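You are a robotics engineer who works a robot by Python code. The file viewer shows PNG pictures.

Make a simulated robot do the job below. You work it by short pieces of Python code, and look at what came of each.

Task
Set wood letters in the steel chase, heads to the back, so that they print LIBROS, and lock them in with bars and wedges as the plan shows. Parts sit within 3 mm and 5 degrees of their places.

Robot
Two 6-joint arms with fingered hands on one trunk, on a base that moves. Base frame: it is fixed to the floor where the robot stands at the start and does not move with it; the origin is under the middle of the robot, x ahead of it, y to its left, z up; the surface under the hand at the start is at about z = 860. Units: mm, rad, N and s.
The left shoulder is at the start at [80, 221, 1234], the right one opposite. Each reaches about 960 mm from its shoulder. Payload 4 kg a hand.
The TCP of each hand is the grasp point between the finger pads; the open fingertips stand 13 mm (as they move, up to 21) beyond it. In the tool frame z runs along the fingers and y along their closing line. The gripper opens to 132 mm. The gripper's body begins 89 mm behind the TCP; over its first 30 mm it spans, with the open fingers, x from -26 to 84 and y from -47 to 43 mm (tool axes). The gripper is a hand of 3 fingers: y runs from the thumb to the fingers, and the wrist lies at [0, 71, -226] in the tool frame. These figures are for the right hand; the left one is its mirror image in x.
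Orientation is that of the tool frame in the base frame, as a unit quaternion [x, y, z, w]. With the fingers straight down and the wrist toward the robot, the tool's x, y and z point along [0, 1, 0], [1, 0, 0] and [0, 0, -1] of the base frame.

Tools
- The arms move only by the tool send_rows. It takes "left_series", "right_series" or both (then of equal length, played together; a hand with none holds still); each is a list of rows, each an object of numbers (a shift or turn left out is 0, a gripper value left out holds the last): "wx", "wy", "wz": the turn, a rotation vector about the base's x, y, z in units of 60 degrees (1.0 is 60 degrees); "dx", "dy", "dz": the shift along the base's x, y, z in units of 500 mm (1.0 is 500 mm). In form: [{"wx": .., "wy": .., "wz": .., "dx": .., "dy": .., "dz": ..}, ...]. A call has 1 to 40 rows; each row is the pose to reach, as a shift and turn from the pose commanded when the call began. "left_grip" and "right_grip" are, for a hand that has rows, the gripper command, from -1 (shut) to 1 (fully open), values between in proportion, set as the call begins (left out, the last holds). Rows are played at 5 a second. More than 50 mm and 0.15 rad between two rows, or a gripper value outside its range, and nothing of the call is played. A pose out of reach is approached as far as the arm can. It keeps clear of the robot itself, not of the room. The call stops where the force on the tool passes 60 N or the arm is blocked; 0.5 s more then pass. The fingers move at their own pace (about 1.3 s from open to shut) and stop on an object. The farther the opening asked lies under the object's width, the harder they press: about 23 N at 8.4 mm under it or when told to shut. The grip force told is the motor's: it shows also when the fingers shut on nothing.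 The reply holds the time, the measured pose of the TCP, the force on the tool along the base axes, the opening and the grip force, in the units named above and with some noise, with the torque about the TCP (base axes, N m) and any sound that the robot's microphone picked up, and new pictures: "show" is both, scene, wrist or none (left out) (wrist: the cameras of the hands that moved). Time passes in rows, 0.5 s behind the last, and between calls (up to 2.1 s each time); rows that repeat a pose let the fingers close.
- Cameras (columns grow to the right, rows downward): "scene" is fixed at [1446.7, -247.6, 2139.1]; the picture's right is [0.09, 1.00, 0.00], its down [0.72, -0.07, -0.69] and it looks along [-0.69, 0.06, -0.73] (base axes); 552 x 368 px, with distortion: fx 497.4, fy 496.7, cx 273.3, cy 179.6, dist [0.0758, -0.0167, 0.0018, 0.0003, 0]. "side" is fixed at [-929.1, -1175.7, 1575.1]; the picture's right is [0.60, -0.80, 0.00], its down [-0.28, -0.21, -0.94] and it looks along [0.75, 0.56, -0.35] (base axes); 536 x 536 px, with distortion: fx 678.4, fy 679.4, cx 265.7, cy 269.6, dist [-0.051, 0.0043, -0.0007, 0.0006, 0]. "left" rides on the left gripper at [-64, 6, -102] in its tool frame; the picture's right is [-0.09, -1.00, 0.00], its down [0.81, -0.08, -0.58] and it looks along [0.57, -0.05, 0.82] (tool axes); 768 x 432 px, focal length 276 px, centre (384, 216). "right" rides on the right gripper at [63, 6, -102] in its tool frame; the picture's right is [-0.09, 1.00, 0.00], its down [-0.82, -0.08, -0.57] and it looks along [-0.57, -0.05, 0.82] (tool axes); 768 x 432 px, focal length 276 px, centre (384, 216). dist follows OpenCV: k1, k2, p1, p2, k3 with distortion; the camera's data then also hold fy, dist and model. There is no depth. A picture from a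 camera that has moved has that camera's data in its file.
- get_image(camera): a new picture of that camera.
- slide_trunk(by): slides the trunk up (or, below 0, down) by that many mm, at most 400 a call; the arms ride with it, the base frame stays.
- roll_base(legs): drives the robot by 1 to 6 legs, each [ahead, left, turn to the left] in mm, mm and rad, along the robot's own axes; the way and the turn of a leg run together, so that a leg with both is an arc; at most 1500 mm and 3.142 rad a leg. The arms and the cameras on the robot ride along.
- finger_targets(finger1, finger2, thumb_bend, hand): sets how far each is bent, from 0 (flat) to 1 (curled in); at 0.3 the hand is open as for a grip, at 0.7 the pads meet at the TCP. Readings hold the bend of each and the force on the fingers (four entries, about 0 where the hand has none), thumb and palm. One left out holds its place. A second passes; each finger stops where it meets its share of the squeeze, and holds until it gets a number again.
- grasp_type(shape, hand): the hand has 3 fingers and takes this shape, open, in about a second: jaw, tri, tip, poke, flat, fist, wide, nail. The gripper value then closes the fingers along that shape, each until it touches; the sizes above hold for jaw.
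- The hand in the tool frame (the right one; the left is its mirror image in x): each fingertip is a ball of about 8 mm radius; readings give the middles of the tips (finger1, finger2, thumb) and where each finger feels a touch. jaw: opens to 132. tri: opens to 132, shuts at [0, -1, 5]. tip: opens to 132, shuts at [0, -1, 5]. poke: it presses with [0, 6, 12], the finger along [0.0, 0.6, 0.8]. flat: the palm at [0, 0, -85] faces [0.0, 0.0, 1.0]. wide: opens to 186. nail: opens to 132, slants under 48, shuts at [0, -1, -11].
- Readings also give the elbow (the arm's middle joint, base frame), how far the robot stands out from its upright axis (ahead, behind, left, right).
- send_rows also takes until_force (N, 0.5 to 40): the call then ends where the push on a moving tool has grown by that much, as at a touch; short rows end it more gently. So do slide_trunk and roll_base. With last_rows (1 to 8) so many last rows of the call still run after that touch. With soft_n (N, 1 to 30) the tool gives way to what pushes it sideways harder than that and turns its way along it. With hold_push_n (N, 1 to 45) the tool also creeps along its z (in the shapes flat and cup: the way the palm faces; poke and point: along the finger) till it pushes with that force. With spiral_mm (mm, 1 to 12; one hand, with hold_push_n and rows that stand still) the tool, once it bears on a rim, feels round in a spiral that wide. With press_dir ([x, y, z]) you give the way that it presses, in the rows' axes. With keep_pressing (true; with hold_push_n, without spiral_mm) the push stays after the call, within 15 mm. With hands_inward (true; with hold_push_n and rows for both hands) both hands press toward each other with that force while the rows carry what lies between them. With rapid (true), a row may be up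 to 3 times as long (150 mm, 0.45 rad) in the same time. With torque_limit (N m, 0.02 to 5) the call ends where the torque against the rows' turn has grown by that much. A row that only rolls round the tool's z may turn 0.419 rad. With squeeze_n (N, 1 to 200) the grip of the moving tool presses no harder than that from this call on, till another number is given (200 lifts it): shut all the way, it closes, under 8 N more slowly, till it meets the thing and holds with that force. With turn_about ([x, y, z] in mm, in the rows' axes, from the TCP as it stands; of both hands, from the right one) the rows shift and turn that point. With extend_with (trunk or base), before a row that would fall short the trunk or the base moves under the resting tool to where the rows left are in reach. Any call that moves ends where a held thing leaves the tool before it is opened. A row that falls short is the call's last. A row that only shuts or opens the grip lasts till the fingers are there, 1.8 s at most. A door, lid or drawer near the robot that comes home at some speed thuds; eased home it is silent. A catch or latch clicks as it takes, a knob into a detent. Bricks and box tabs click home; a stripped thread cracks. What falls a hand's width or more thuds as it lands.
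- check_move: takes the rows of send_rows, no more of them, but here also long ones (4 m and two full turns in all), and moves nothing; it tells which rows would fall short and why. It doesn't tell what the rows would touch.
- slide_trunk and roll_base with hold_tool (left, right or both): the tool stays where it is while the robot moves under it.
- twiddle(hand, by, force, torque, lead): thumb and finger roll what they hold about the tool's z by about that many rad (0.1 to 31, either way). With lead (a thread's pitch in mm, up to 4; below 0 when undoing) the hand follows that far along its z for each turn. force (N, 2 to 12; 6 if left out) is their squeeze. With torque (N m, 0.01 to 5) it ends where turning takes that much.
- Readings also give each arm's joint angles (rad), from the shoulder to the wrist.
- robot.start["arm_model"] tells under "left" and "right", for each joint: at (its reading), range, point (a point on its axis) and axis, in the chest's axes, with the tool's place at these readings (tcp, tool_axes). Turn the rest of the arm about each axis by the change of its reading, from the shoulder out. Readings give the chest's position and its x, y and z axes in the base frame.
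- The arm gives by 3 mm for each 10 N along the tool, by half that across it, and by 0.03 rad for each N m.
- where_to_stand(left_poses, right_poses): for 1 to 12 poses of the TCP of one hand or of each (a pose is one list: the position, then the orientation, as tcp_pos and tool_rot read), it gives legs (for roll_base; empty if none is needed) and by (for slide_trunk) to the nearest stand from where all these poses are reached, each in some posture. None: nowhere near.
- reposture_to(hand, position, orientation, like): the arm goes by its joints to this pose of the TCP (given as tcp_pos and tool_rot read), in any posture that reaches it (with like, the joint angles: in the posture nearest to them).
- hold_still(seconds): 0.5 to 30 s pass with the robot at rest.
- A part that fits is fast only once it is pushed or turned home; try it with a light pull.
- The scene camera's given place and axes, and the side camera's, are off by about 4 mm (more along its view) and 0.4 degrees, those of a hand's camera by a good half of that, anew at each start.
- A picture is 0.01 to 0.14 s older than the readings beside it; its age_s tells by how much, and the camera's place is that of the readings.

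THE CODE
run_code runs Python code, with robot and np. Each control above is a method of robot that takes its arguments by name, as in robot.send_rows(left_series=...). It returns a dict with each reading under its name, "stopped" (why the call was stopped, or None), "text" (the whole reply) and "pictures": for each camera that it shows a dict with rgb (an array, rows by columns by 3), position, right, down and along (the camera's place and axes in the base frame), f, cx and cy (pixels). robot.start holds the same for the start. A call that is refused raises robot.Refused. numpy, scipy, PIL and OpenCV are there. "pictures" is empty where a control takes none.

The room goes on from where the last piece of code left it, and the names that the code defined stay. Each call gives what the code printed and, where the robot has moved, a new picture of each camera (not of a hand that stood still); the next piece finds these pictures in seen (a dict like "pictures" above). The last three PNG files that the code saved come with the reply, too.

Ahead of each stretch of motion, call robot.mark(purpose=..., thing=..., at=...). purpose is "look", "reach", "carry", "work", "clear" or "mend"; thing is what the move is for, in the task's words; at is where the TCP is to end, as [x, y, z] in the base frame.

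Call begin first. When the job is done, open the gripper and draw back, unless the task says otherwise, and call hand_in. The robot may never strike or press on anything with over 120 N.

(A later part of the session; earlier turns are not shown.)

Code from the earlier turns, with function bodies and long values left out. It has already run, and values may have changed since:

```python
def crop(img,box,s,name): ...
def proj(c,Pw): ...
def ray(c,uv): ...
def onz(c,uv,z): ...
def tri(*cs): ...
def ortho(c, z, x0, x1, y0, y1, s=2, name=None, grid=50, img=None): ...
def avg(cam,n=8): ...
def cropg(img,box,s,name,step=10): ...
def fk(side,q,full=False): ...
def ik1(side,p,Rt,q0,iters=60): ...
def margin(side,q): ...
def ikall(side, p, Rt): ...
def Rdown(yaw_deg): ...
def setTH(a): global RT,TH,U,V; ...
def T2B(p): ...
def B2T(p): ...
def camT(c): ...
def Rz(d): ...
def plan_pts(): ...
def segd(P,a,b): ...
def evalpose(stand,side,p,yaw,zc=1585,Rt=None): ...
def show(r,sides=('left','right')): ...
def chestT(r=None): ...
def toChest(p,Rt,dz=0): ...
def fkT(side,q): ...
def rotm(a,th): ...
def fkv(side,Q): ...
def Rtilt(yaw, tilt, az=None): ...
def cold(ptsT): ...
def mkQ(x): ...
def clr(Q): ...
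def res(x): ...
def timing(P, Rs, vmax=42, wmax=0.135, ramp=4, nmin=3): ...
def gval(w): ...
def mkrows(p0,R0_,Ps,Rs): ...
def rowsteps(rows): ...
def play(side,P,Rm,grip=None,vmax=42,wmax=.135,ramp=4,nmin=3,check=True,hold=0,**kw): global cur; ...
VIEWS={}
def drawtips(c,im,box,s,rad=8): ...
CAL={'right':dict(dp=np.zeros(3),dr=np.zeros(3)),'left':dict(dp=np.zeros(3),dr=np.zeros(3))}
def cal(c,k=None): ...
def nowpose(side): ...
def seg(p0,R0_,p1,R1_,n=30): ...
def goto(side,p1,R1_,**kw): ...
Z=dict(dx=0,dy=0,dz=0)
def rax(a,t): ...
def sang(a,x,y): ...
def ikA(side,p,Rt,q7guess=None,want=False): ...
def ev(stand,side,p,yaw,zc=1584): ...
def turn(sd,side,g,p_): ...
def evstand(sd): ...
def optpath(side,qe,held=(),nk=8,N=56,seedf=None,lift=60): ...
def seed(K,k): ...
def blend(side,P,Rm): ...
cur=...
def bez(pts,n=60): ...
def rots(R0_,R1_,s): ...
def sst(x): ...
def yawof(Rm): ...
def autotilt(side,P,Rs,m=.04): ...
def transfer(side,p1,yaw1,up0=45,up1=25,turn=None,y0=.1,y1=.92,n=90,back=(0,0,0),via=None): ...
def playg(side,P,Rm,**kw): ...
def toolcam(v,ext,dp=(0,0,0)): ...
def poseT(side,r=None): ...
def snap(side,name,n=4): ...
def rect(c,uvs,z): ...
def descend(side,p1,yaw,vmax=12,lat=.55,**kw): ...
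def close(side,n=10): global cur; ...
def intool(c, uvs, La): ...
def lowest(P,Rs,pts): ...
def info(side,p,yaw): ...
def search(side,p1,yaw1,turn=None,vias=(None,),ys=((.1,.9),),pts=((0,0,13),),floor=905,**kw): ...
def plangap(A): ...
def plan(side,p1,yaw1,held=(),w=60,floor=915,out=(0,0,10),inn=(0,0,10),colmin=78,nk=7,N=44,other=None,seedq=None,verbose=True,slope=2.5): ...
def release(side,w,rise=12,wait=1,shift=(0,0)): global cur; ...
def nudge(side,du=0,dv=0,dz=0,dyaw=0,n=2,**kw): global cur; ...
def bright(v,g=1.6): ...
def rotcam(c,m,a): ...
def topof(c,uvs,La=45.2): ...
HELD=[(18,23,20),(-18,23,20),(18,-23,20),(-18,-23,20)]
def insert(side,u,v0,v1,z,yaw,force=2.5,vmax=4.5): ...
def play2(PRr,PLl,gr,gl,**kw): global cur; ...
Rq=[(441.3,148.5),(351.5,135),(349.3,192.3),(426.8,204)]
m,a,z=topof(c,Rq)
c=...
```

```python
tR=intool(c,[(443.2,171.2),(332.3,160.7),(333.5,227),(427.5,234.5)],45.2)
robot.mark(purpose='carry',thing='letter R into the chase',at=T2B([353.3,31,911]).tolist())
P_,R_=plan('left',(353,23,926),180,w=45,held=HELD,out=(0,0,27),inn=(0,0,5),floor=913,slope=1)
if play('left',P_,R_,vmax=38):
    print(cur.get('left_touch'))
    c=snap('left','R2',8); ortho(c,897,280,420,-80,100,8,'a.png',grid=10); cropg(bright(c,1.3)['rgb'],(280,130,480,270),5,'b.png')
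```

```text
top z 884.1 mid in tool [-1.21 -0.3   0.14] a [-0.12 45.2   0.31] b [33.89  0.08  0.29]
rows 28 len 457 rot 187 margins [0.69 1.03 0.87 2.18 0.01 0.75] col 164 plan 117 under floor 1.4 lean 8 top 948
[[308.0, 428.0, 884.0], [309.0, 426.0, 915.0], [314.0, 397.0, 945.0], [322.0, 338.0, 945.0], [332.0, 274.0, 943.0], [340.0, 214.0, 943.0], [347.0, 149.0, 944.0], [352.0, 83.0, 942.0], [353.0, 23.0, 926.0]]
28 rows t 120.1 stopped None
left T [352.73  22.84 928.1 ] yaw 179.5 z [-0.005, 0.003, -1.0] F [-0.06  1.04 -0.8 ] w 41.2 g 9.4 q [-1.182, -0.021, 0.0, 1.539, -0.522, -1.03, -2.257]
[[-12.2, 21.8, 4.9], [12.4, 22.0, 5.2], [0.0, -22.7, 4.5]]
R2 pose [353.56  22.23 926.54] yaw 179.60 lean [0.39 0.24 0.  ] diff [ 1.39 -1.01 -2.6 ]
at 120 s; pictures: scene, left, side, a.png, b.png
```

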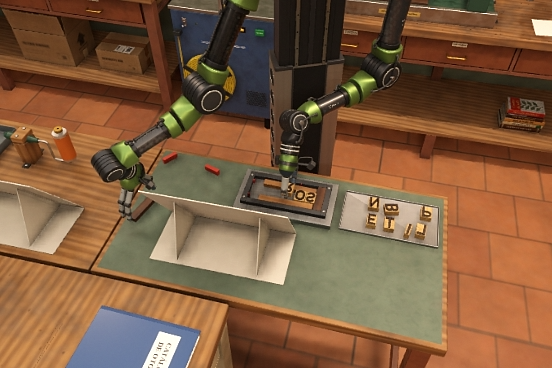

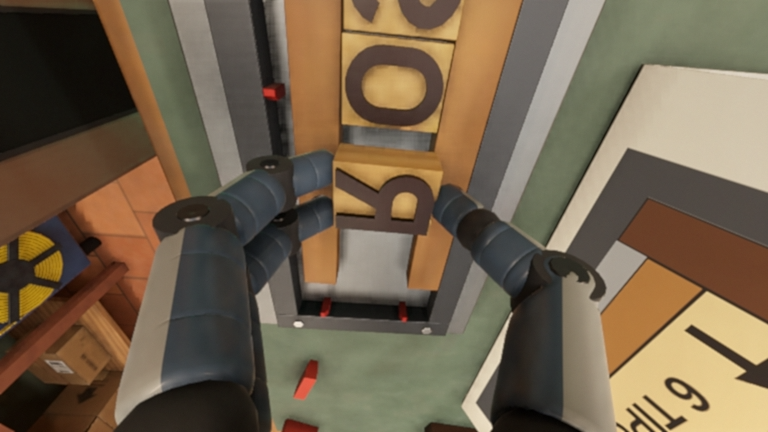

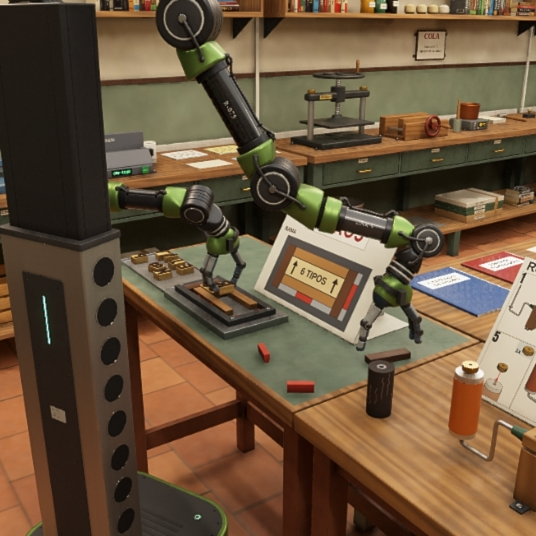

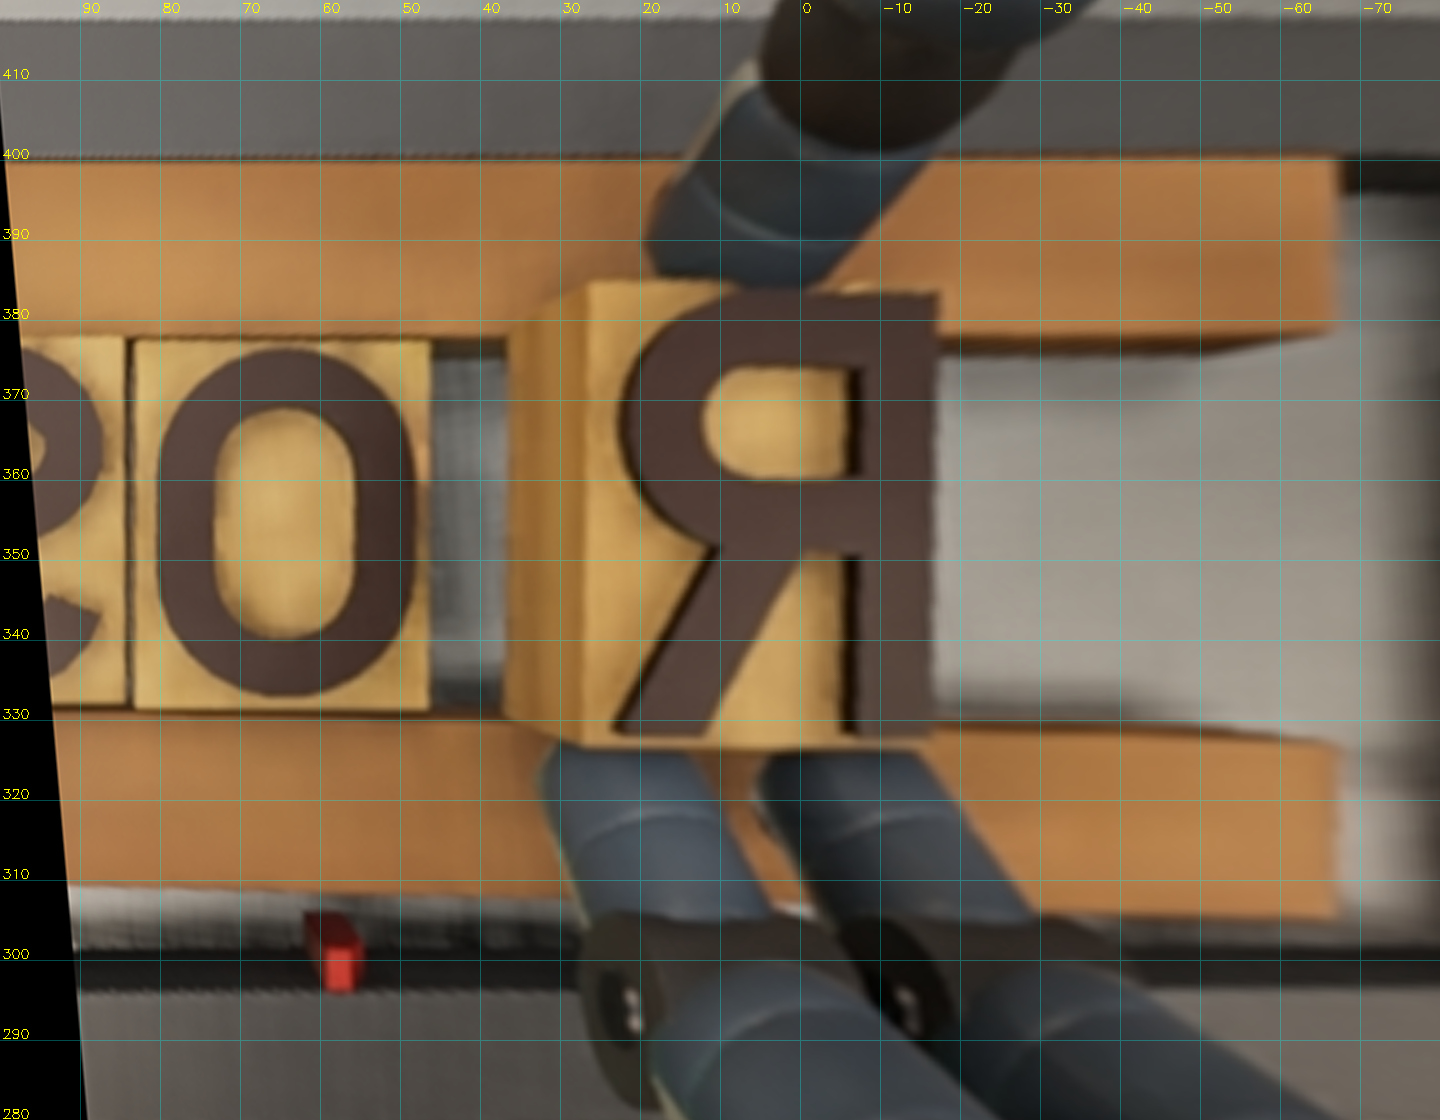

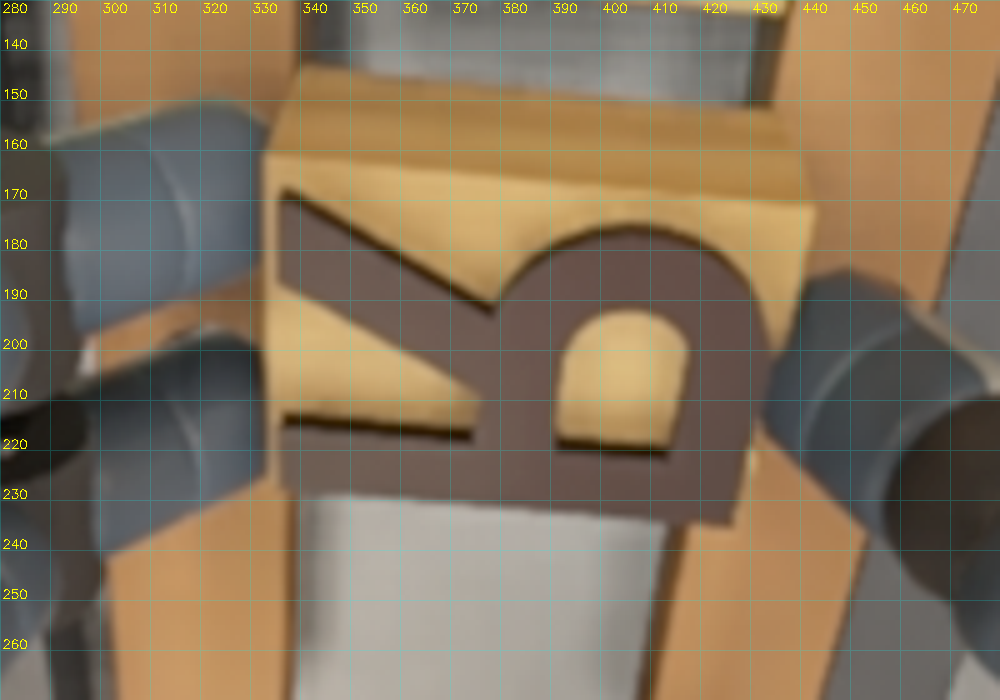

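```python
import inspect
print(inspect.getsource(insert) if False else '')
print(poseT('left'))
robot.mark(purpose="carry", thing="wood letter R", at=T2B([353.5,32.3,911]).tolist())
r=insert('left',353.5,22.2,32.3,911,180.2)
print(poseT('left'))
c=snap('left','R3',3)
```

```text
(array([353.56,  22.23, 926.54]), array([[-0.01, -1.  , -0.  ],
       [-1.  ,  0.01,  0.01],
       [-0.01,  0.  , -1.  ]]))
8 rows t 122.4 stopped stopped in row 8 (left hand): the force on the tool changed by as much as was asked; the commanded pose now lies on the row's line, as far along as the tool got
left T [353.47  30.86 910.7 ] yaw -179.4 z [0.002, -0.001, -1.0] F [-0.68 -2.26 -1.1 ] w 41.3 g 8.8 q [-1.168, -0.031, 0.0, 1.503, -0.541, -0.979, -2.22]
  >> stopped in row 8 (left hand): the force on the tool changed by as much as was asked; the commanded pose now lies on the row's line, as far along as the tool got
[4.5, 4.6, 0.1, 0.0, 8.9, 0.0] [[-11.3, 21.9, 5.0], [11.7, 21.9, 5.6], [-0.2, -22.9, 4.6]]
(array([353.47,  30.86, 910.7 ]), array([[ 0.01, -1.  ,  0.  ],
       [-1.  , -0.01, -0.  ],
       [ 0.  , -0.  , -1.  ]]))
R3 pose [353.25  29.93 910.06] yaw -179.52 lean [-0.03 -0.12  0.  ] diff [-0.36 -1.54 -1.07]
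at 122 s; pictures: scene, left, side
```

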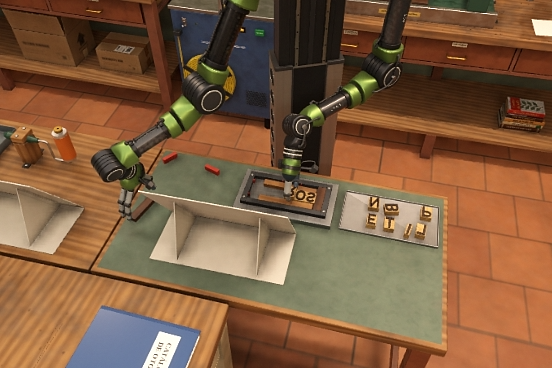

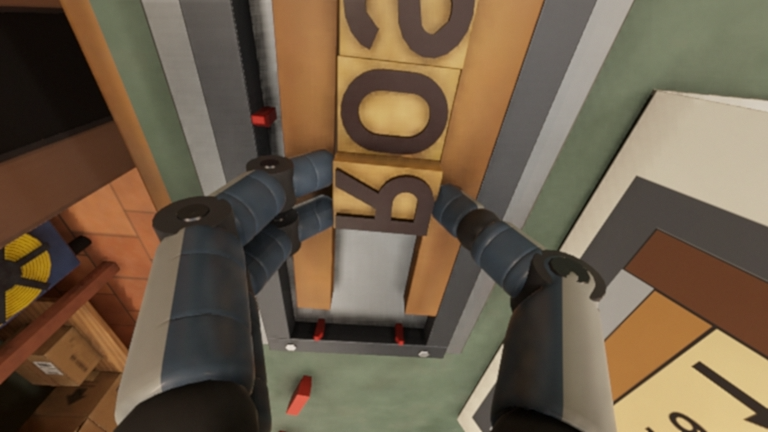

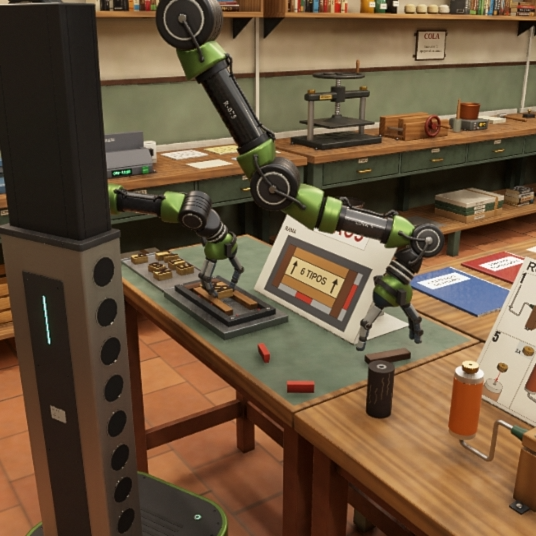

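```python
ortho(cal(VIEWS['R3']),901.3,290,410,-40,130,6,'a.png',10)
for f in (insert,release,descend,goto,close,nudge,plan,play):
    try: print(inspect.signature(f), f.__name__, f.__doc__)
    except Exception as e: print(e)
print(list(VIEWS.keys()))
print(HELD, Z)
```

```text
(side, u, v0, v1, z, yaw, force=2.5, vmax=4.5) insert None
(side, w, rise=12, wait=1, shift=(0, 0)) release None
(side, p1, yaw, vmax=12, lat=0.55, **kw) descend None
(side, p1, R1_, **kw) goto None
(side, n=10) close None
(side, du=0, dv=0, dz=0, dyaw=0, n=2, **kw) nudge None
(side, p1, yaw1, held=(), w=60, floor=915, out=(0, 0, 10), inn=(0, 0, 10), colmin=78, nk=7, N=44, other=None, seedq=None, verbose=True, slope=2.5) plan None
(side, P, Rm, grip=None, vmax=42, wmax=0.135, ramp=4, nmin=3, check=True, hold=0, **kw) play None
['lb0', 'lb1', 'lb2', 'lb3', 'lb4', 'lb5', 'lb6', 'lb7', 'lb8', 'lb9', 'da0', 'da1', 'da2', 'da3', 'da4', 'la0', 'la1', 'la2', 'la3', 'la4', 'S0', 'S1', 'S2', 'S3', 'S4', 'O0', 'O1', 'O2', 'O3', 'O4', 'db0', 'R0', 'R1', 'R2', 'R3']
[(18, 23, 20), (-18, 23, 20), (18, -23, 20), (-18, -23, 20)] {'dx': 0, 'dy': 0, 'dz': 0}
at 122 s; pictures: a.png
```

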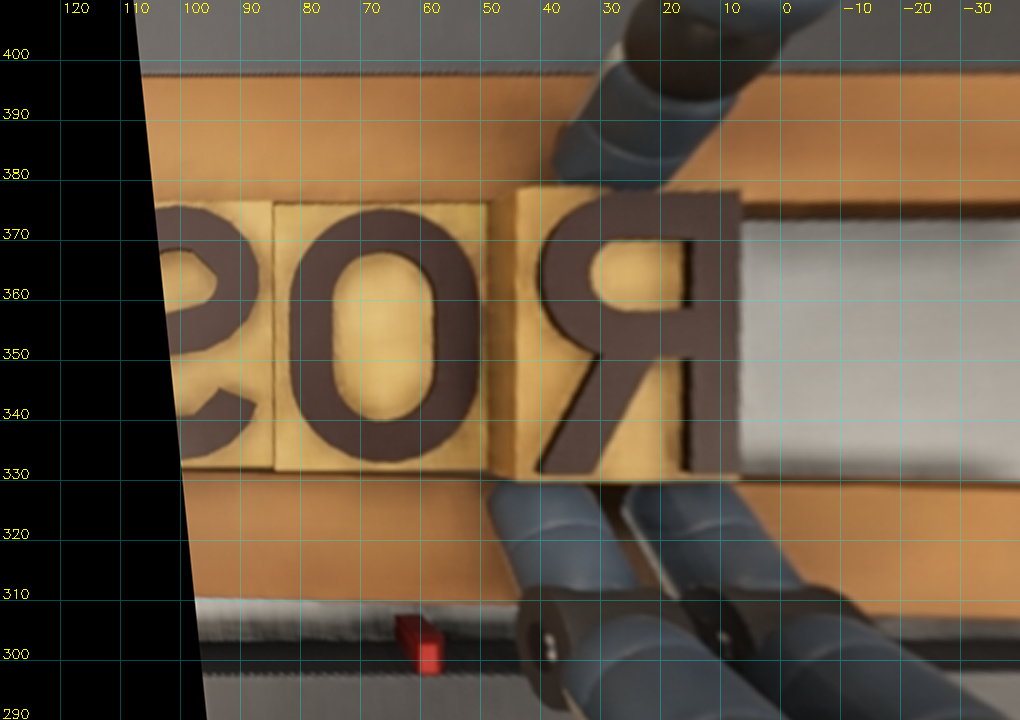

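```python
robot.mark(purpose="clear", thing="wood letter R", at=T2B([353.5,30.5,925]).tolist())
r=release('left',55,rise=14)
c=snap('left','R4',3)
ortho(cal(VIEWS['R4']),901.3,290,410,-40,130,6,'a.png',10)
ortho(cal(VIEWS['R0']),883.5,270,430,290,500,5,'b.png',10)
```

```text
t 124.5 stopped None
left T [352.47  31.56 924.8 ] yaw -179.4 z [0.003, 0.001, -1.0] F [ 0.23 -0.34 -0.3 ] w 55.3 g 0.1 q [-1.166, -0.038, 0.0, 1.548, -0.529, -1.012, -2.244]
R4 pose [352.95  31.45 923.9 ] yaw -179.45 lean [ 0.13 -0.19  0.  ] diff [ 0.81 -0.19 -1.5 ]
at 124 s; pictures: scene, left, side, a.png, b.png
```

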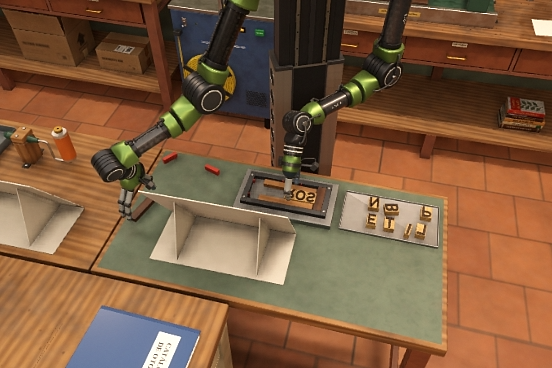

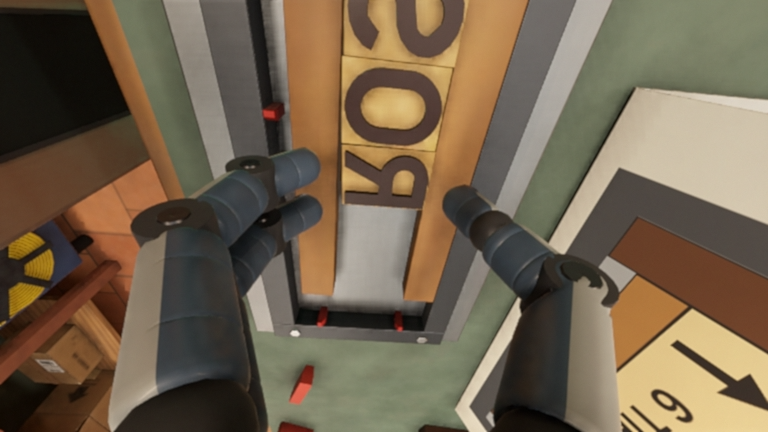

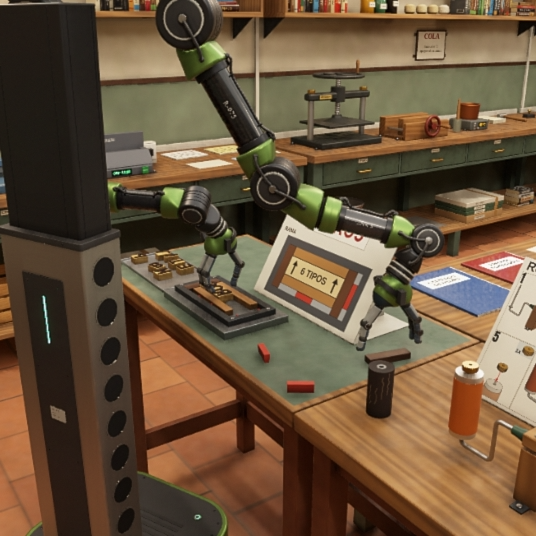

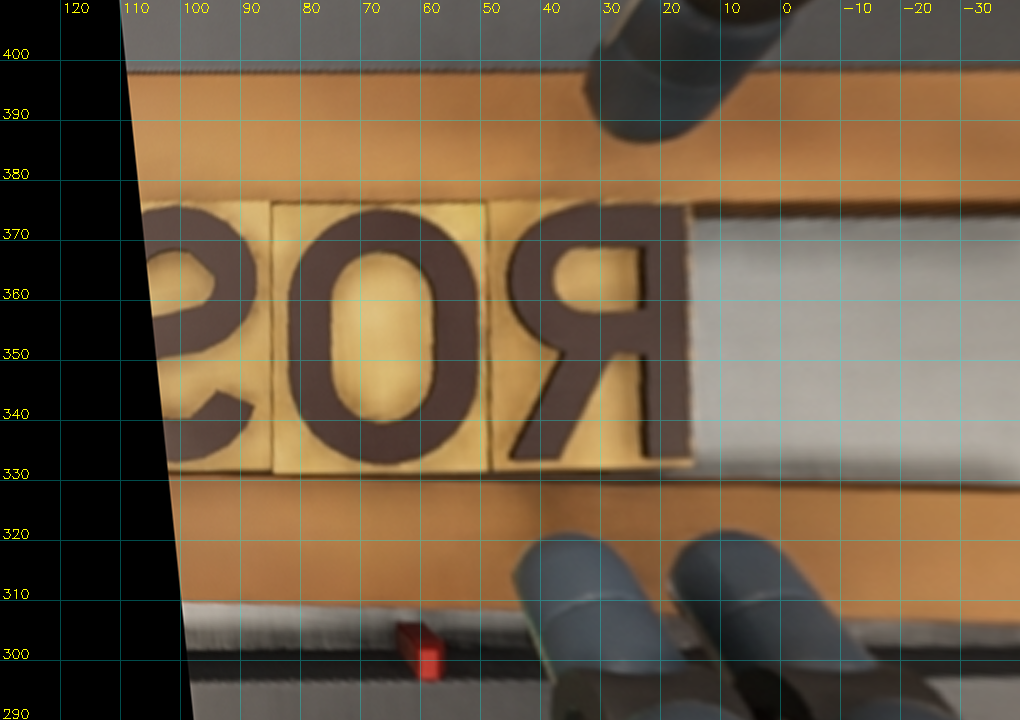

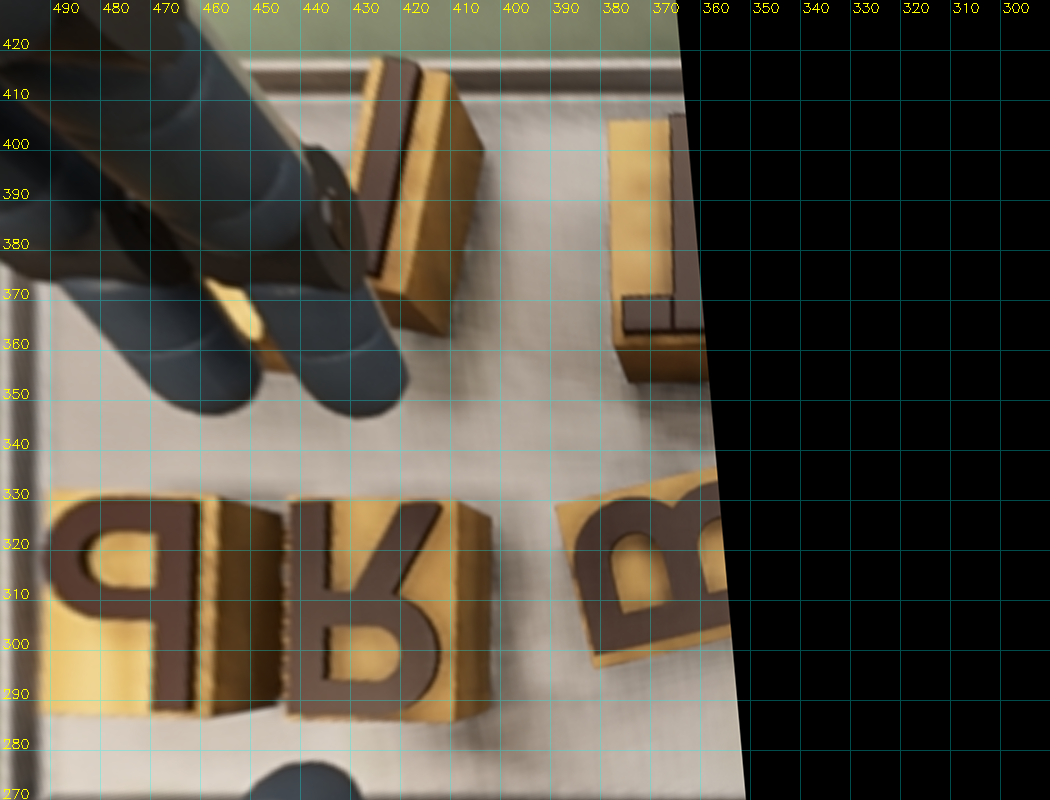

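```python
ortho(cal(VIEWS['S0']),883.5,270,430,290,500,5,'a.png',10)
ortho(cal(VIEWS['O0']),883.5,270,430,290,500,5,'b.png',10)
for y in (-75,105,-255): 
    print(y, info('left',[319,367,885],y))
for y in (0,180):
    print(y, info('left',[353.5,-2,911],y), info('left',[353.5,-9,926],y))
```

```text
left [319, 367, 885] -75 True [-0.35 -0.09  1.49 -0.68 -1.54 -1.33] m 0.47 col 170
-75 None
left [319, 367, 885] 105 True [ 0.07 -0.08  1.47  0.67 -1.6   1.26] m 0.41 col 176
105 None
left [319, 367, 885] -255 True [ 0.07 -0.08  1.47  0.67 -1.6   1.26] m 0.41 col 176
-255 None
left [353.5, -2, 911] 0 True [-1.02  0.37  0.98  0.38 -1.94  0.6 ] m 0.07 col 225
left [353.5, -9, 926] 0 True [-1.03  0.37  1.03  0.4  -1.98  0.63] m 0.03 col 222
0 None None
left [353.5, -2, 911] 180 True [-1.22  0.03  1.43 -0.56 -1.   -2.17] m 0.65 col 162
left [353.5, -9, 926] 180 True [-1.23  0.04  1.47 -0.55 -1.04 -2.19] m 0.63 col 161
180 None None
at 124 s; pictures: a.png, b.png
```

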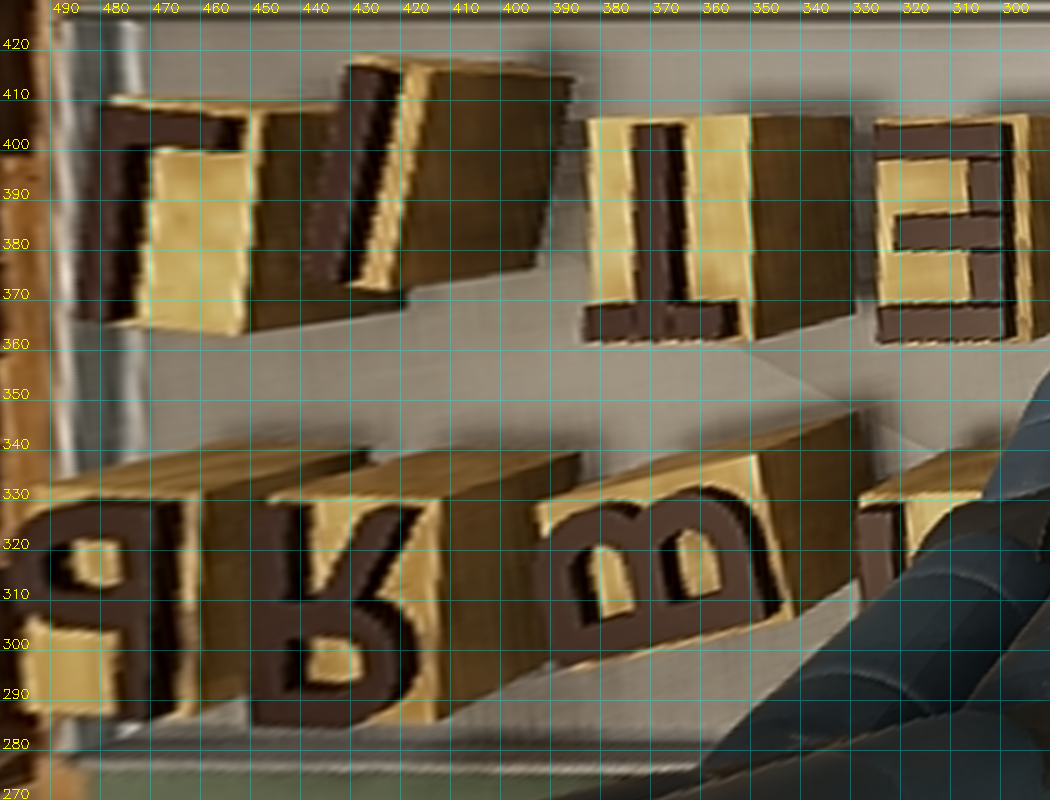

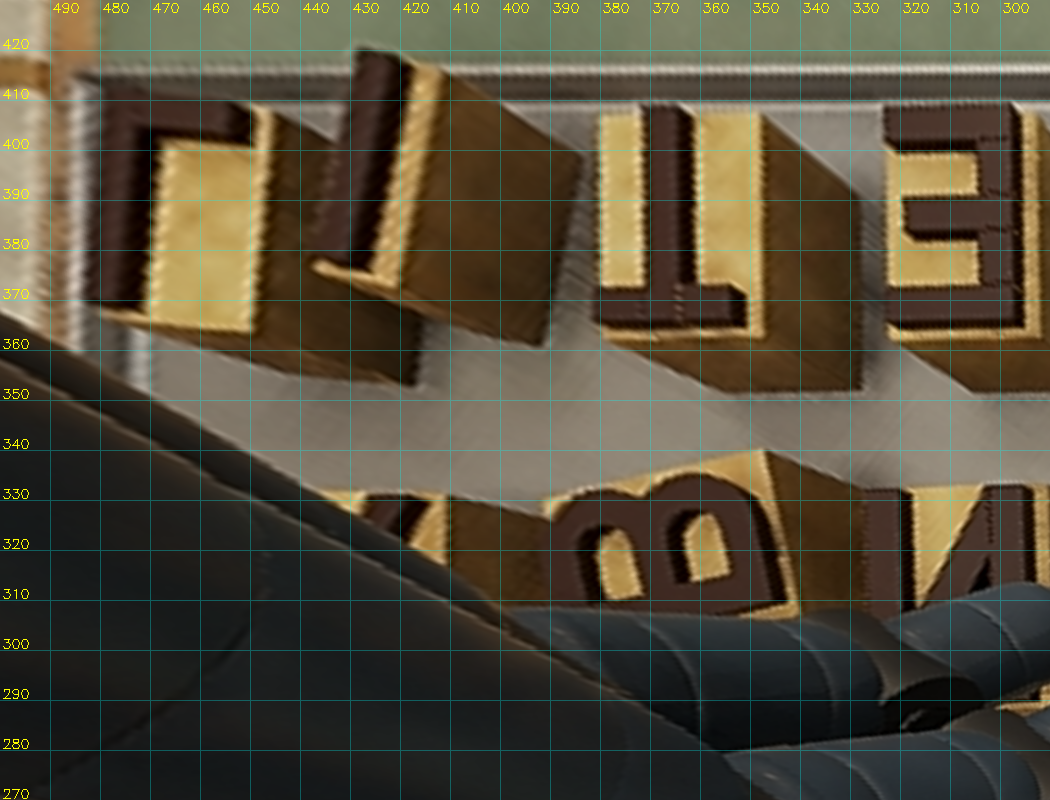

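```python
c=VIEWS['R3']
print(type(c), c.keys() if hasattr(c,'keys') else '')
cc=cal(c)
print(cc.keys())
cropg(bright(cc,0.6)['rgb'] if isinstance(bright(cc,0.6),dict) else bright(cc,0.6),(400,150,640,330),4,'a.png',10)
```

```text
<class 'dict'> dict_keys(['position', 'right', 'down', 'along', 'f', 'cx', 'cy', 'age_s', 'rgb', 'sd', 'raw', 'tcp', 'Rt', 'tips', 'side', 'w'])
dict_keys(['position', 'right', 'down', 'along', 'f', 'cx', 'cy', 'age_s', 'rgb', 'sd', 'raw', 'tcp', 'Rt', 'tips', 'side', 'w'])
at 124 s; pictures: a.png
```

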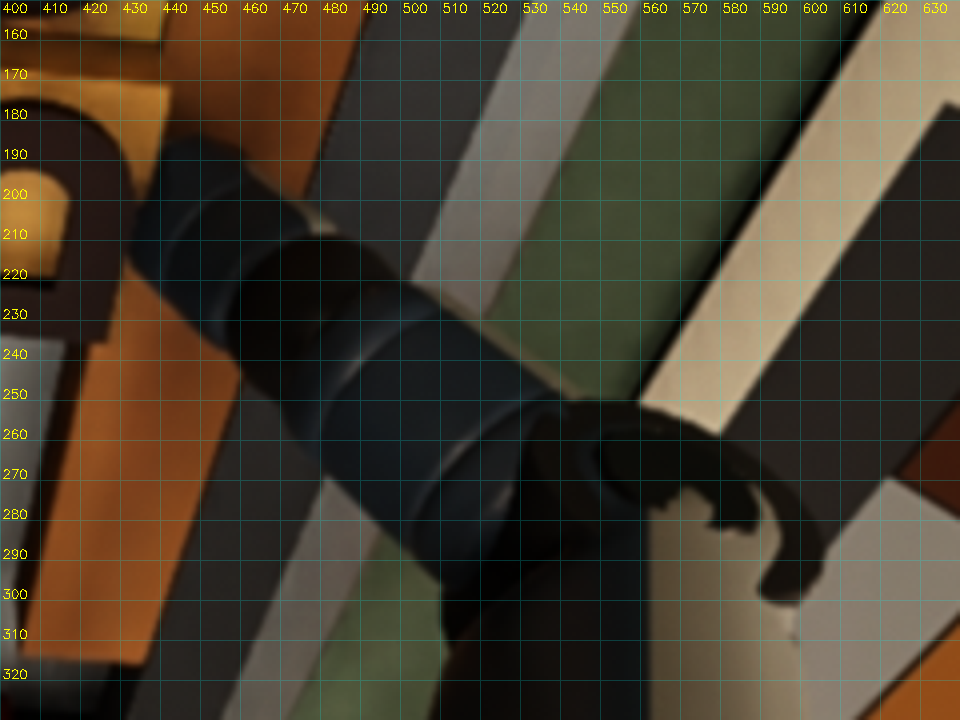

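```python
print(c['tips'], c['tcp'], c['w'])
def ray_tool(cc,uv):
    d=np.array(cc['along'])+np.array(cc['right'])*(uv[0]-cc['cx'])/cc['f']+np.array(cc['down'])*(uv[1]-cc['cy'])/cc['f']
    return d
p0=np.array(cc['position']); print(p0, cc['Rt'])
# use nominal camera in the tool frame
cp=np.array([-64,6,-102.]); cr=np.array([-0.09,-1,0]); cd=np.array([0.81,-0.08,-0.58]); ca=np.array([0.57,-0.05,0.82])
def bp(uv,x):
    d=ca+cr*(uv[0]-384)/276+cd*(uv[1]-216)/276
    t=(x-cp[0])/d[0]
    return (cp+t*d).round(1)
for uv in [(450,202),(478,230),(507,257),(555,300)]: print(uv,bp(uv,0))
for uv,x in [((316,168),-12),((276,186),-12),((200,250),-12),((268,163),-21),((196,212),-22)]: print(uv,bp(uv,x))
```

```text
[[-12.7  27.1   5.3]
 [ 11.8  28.1   5.3]
 [  0.4 -28.9   3.9]] [353.25  29.93 910.06] 41.3
[ 346.8    95.97 1013.48] [[ 0.01 -1.    0.  ]
 [-1.   -0.01 -0.  ]
 [ 0.   -0.   -1.  ]]
(450, 202) [  0.  -30.    5.1]
(478, 230) [  0.  -37.5 -14.8]
(507, 257) [  0.  -44.  -29.8]
(555, 300) [  0.  -52.4 -47.9]
(316, 168) [-12.   30.2   4.1]
(276, 186) [-12.   41.2 -13.2]
(200, 250) [-12.   49.2 -48.7]
(268, 163) [-21.   42.7 -13.5]
(196, 212) [-22.   48.9 -45.8]
at 124 s; pictures: none, as the robot has not moved
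```

```python
info('left',[318,363,885],194); info('left',[353.5,-26,903],270); info('left',[353.5,-26,926],270)
P,R=plan('left',[317.0,363,915],194,w=55,out=(0,0,10),inn=(0,0,10),floor=915,slope=1)
print(np.round(P[::4],0))
robot.mark(purpose="reach", thing="wood letter B", at=T2B([318,363,885]).tolist())
r=play('left',P,R,grip=gval(45),vmax=36)
c=snap('left','B0',4)
ortho(cal(VIEWS['B0']),883.5,270,380,300,420,8,'a.png',10)
```

```text
left [318, 363, 885] 194 True [-0.13 -0.29  1.66  0.08 -0.68  3.03] m -0.03 col 127
left [353.5, -26, 903] 270 True [-1.26  0.4   0.9  -0.47 -1.82 -0.76] m 0.19 col 191
left [353.5, -26, 926] 270 True [-1.26  0.37  1.02 -0.49 -1.9  -0.8 ] m 0.11 col 188
rows 53 len 366 rot 373 margins [ 0.71  0.79  0.67  2.28  0.22 -0.04] col 123 plan 114 under floor 1.8 lean 28 top 943
[[353.0, 31.0, 924.0], [340.0, 71.0, 932.0], [326.0, 122.0, 935.0], [308.0, 159.0, 940.0], [298.0, 193.0, 942.0], [299.0, 226.0, 940.0], [306.0, 263.0, 943.0], [312.0, 316.0, 937.0], [317.0, 363.0, 915.0]]
[[353.  31. 924.]
 [353.  31. 932.]
 [349.  41. 933.]
 [345.  53. 932.]
 [342.  65. 932.]
 [339.  77. 932.]
 [337.  88. 933.]
 [334.  99. 933.]
 [331. 109. 934.]
 [327. 119. 935.]
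 [323. 129. 936.]
 [319. 137. 937.]
 [314. 146. 938.]
 [311. 154. 939.]
 [307. 161. 940.]
 [305. 169. 941.]
 [303. 176. 942.]
 [301. 183. 942.]
 [299. 190. 942.]
 [298. 197. 942.]
 [297. 204. 942.]
 [297. 210. 941.]
 [298. 217. 941.]
 [298. 224. 940.]
 [299. 231. 940.]
 [301. 239. 941.]
 [303. 247. 942.]
 [305. 256. 942.]
 [307. 265. 943.]
 [309. 275. 943.]
 [310. 286. 943.]
 [311. 297. 941.]
 [312. 309. 939.]
 [313. 322. 935.]
 [313. 335. 932.]
 [315. 349. 928.]
 [317. 363. 925.]
 [317. 363. 917.]]
Traceback (most recent call last):
  File "code80", line 5, in <module>
    r=play('left',P,R,grip=gval(45),vmax=36)
  File "code18", line 5, in play
    Ps,Rs=timing(np.asarray(P,float),np.asarray(Rm),vmax,wmax,ramp,nmin)
          ~~~~~~^^^^^^^^^^^^^^^^^^^^^^^^^^^^^^^^^^^^^^^^^^^^^^^^^^^^^^^^
  File "code15", line 8, in timing
    Rs=R.from_matrix(Rs) if not isinstance(Rs,R) else Rs
                                ~~~~~~~~~~^^^^^^
TypeError: isinstance() arg 2 must be a type, a tuple of types, or a union
at 124 s; pictures: none, as the robot has not moved
```

```python
from scipy.spatial.transform import Rotation as R
info('left',[318,363,885],14); info('left',[318,363,915],14)
for y in (90,):
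    info('left',[353.5,-26,903],y); info('left',[353.5,-26,926],y)
for y in (-9,171): info('left',[394,424,885],y)
for y in (0,180): 
    info('left',[353.5,-27,911],y); info('left',[353.5,-57,926],y)
for y in (-4,176): info('left',[386,463,885],y)
for y in (0,180): 
    info('left',[353.5,-48,911],y); info('left',[353.5,-55,926],y)
```

```text
left [318, 363, 885] 14 True [-0.16  0.08  1.29 -0.03 -2.07 -0.05] m -0.06 col 222
left [318, 363, 915] 14 True [-0.16  0.06  1.41 -0.03 -2.16 -0.06] m -0.16 col 215
left [353.5, -26, 903] 90 True [-1.02  0.11  1.31  0.66 -1.1   1.93] m 0.85 col 180
left [353.5, -26, 926] 90 True [-1.02  0.1   1.4   0.64 -1.15  1.98] m 0.85 col 178
left [394, 424, 885] -9 True [-0.14  0.35  0.92 -0.31 -1.9  -0.47] m 0.10 col 308
left [394, 424, 885] 171 True [ 0.04 -0.02  1.41  0.53 -0.87  2.26] m 0.74 col 194
left [353.5, -27, 911] 0 True [-1.06  0.42  0.9   0.4  -1.89  0.63] m 0.11 col 227
left [353.5, -57, 926] 0 True [-1.11  0.47  0.86  0.43 -1.89  0.68] m 0.12 col 226
left [353.5, -27, 911] 180 True [-1.27  0.08  1.37 -0.58 -1.01 -2.12] m 0.60 col 160
left [353.5, -57, 926] 180 True [-1.31  0.13  1.35 -0.59 -1.07 -2.1 ] m 0.55 col 158
left [386, 463, 885] -4 True [-0.05  0.38  0.87 -0.31 -1.88 -0.47] m 0.12 col 324
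left [386, 463, 885] 176 True [ 0.13  0.    1.38  0.53 -0.87  2.25] m 0.75 col 204
left [353.5, -48, 911] 0 True [-1.1   0.47  0.81  0.42 -1.85  0.64] m 0.15 col 229
left [353.5, -55, 926] 0 True [-1.11  0.47  0.87  0.43 -1.9   0.68] m 0.11 col 226
left [353.5, -48, 911] 180 True [-1.3   0.12  1.32 -0.6  -1.03 -2.08] m 0.57 col 159
left [353.5, -55, 926] 180 True [-1.31  0.13  1.36 -0.59 -1.07 -2.1 ] m 0.56 col 159
at 124 s; pictures: none, as the robot has not moved
```

```python
for k in ('R0','R1','R2'):
    c=VIEWS[k]; print(k,c['tcp'],np.round(c['Rt'][:,2],3),np.degrees(np.arctan2(c['Rt'][1,1],c['Rt'][0,1])))
import inspect
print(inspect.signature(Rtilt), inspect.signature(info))
for tilt in (4,6,8,11):
  for az in (14,194):
    Rm=Rtilt(14,tilt,az)
    print(tilt,az,np.round(Rm[:,2],3))
    try:
        info('left',[318,363,885],Rm); info('left',[318,363,912],Rm)
    except Exception as e: print('err',e)
```

```text
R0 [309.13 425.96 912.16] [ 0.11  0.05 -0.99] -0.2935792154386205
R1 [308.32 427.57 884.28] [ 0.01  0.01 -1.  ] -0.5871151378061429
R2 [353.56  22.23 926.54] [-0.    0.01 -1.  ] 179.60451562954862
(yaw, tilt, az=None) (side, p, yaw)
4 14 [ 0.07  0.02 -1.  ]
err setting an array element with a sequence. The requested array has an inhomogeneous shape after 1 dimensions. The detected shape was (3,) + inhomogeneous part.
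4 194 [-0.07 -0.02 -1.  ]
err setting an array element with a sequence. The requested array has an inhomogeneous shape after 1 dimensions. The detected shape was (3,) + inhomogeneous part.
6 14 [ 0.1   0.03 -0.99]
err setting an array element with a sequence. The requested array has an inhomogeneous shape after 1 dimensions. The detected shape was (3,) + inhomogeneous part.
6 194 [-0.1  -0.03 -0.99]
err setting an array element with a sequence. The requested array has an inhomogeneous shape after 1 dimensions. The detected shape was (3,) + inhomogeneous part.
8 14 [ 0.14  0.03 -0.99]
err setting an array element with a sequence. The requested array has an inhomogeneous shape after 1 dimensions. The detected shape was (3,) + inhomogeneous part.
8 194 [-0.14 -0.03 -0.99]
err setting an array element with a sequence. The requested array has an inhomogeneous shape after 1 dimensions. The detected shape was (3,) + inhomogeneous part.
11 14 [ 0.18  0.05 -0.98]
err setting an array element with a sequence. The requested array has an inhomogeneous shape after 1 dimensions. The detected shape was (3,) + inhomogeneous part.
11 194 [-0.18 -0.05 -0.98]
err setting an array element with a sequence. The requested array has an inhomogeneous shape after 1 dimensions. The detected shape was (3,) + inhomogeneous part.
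at 124 s; pictures: none, as the robot has not moved
```

```python
import types
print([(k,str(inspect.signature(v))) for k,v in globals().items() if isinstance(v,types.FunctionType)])
print([ (j['range']) for j in robot.start['arm_model']['left']['joints']] if 'joints' in robot.start['arm_model']['left'] else robot.start['arm_model']['left'])
info('left',[308.3,427.6,884.3],-0.6)
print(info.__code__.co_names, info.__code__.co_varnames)
```

```text
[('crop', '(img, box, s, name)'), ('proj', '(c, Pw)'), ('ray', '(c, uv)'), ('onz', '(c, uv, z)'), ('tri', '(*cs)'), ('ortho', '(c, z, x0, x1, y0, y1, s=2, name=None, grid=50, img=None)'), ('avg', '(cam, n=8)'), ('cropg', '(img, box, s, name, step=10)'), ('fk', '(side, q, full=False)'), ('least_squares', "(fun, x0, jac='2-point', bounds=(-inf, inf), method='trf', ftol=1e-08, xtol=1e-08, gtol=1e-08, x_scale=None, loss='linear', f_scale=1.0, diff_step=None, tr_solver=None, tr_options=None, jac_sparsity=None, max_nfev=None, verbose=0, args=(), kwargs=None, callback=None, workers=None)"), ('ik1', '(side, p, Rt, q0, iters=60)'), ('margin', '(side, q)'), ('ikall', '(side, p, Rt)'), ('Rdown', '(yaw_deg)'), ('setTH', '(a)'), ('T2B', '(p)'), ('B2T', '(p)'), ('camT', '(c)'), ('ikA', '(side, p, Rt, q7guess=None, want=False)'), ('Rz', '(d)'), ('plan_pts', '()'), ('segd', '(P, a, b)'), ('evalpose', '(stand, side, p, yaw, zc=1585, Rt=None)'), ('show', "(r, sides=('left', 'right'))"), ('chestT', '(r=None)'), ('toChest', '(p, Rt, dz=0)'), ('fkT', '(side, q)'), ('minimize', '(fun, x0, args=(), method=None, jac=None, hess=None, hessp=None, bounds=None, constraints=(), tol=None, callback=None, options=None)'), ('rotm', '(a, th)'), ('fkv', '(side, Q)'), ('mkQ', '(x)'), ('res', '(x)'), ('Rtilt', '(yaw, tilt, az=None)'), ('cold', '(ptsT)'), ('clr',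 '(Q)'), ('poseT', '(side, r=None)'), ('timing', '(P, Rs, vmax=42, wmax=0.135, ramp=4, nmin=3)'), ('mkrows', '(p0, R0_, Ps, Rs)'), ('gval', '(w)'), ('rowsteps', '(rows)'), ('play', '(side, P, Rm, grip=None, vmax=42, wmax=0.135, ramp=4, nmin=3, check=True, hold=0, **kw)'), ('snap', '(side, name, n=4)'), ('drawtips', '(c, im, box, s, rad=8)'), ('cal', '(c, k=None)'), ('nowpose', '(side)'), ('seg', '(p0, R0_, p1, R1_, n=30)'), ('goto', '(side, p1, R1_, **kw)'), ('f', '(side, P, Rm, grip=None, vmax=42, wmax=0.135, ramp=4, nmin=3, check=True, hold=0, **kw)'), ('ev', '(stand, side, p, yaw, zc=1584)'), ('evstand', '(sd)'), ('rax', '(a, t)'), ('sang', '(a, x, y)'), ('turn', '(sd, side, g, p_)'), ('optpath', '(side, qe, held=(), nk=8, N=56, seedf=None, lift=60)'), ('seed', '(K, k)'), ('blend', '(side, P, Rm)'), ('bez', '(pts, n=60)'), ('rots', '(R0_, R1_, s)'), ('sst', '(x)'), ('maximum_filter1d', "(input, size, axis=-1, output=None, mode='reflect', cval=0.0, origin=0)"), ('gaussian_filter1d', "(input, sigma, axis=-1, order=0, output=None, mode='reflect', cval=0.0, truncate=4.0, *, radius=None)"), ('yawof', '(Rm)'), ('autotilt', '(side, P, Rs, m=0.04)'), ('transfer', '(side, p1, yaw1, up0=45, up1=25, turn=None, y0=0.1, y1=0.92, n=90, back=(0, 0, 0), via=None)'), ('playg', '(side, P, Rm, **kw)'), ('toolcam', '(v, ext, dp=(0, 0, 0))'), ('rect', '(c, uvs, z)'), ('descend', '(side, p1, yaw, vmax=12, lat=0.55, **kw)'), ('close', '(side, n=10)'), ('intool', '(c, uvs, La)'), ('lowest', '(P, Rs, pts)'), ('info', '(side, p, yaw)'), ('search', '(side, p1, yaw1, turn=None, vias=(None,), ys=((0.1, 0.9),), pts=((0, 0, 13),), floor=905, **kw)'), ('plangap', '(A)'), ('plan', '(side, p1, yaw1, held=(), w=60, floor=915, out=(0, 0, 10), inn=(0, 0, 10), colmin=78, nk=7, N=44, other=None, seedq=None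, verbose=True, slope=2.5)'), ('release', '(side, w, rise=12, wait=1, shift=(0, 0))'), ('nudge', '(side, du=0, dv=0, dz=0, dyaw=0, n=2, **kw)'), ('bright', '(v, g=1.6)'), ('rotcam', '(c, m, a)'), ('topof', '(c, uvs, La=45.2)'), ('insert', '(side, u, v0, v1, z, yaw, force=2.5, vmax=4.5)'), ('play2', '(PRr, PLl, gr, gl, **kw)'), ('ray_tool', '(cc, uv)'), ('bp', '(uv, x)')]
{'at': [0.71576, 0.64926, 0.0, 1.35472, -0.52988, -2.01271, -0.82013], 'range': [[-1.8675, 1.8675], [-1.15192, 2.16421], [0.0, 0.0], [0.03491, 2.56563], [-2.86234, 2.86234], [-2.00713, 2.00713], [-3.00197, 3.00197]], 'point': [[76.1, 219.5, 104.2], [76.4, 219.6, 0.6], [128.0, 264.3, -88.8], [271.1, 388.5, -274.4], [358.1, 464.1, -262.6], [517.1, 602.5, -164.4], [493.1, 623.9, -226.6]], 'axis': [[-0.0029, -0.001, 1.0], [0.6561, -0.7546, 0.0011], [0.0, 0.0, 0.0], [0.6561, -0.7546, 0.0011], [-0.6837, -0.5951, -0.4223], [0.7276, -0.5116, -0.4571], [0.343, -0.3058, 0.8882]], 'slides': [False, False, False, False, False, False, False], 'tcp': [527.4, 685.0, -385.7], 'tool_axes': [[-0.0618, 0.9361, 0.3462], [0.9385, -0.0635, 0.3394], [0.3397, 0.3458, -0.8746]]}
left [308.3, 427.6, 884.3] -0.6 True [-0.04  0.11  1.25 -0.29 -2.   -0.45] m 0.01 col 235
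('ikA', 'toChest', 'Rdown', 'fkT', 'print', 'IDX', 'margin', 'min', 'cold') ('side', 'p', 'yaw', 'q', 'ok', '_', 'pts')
at 124 s; pictures: none, as the robot has not moved
```

```python
def infoR(side,p,Rm):
    out=ikA(side,*toChest(np.array(p,float),Rm))
    q=out[0] if isinstance(out,tuple) else out
    print(np.round(p,1), np.round(np.array(q),2), 'm',np.round(np.min(margin(side,q)),3))
    return q
try:
    infoR('left',[318,363,883],Rtilt(14,5,14)); infoR('left',[316.5,363,912],Rtilt(14,10,14)); infoR('left',[353.5,-27,901],Rtilt(90,5,90))
except Exception as e: print('err',e)
PP,RR=plan('left',[316.5,363,912],Rtilt(14,10,14),w=55,out=(0,0,10),inn=(0,0,8),floor=912,slope=1)
print(np.round(PP[::12],0))
play('left',PP,RR,grip=gval(45),vmax=36,check='only')
```

```text
[318 363 883] [-0.16  0.02  0.    1.37 -0.03 -2.   -0.05] m 0.004
[316.5 363.  912. ] [-0.15 -0.06  0.    1.55 -0.03 -2.02 -0.06] m -0.014
[353.5 -27.  901. ] [-1.06  0.14  0.    1.28  0.56 -1.11  2.01] m 0.807
rows 30 len 355 rot 198 margins [0.71 1.01 0.86 2.19 0.02 0.73] col 161 plan 114 under floor 0.4 lean 15 top 936
[[353.0, 31.0, 924.0], [351.0, 67.0, 934.0], [348.0, 117.0, 934.0], [342.0, 164.0, 933.0], [336.0, 212.0, 933.0], [331.0, 255.0, 933.0], [324.0, 302.0, 936.0], [321.0, 339.0, 931.0], [316.0, 363.0, 912.0]]
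[[353.  31. 924.]
 [352.  51. 934.]
 [350.  83. 934.]
 [348. 115. 934.]
 [345. 146. 933.]
 [341. 176. 933.]
 [337. 207. 933.]
 [333. 236. 933.]
 [329. 265. 933.]
 [325. 295. 935.]
 [322. 322. 935.]
 [320. 344. 929.]
 [316. 363. 920.]]
ok 30 (np.float64(15.037328877952852), np.float64(0.1323968685122413))
at 124 s; pictures: scene, side
```

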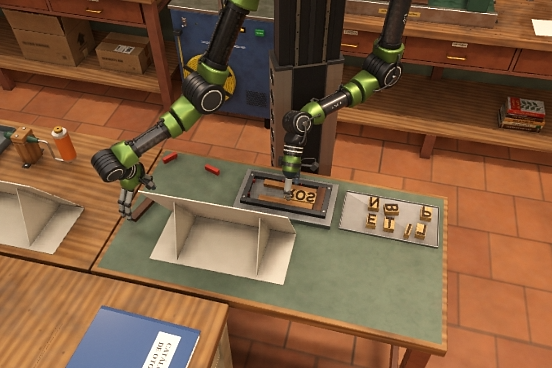

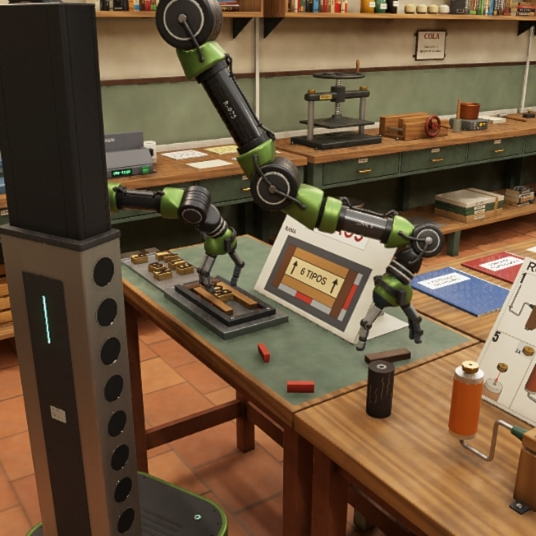

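```python
PP,RR=plan('left',[316.5,363,912],Rtilt(14,11.5,14),w=55,out=(0,0,10),inn=(0,0,6),floor=911,slope=1)
robot.mark(purpose="reach", thing="wood letter B", at=T2B([318,363,883]).tolist())
r=play('left',PP,RR,grip=gval(45),vmax=36)
c=snap('left','B0',4)
ortho(cal(VIEWS['B0']),883.5,270,380,300,420,8,'a.png',10)
```

```text
rows 29 len 353 rot 196 margins [0.71 1.02 0.86 2.19 0.02 0.73] col 161 plan 114 under floor 0.3 lean 15 top 935
[[353.0, 31.0, 924.0], [351.0, 67.0, 934.0], [348.0, 115.0, 934.0], [343.0, 163.0, 933.0], [337.0, 209.0, 932.0], [331.0, 252.0, 932.0], [325.0, 299.0, 935.0], [321.0, 337.0, 931.0], [316.0, 363.0, 912.0]]
29 rows t 130.8 stopped None
left T [317.3  363.61 914.4 ] yaw 13.9 z [0.197, 0.06, -0.979] F [ 0.33 -0.63 -0.3 ] w 45.3 g 0.3 q [-0.166, -0.086, 0.0, 1.593, -0.028, -1.998, -0.044]
B0 pose [317.19 363.64 912.7 ] yaw 13.90 lean [  3.29 -11.23   0.  ] diff [-0.18  0.05 -2.83]
at 131 s; pictures: scene, left, side, a.png
```

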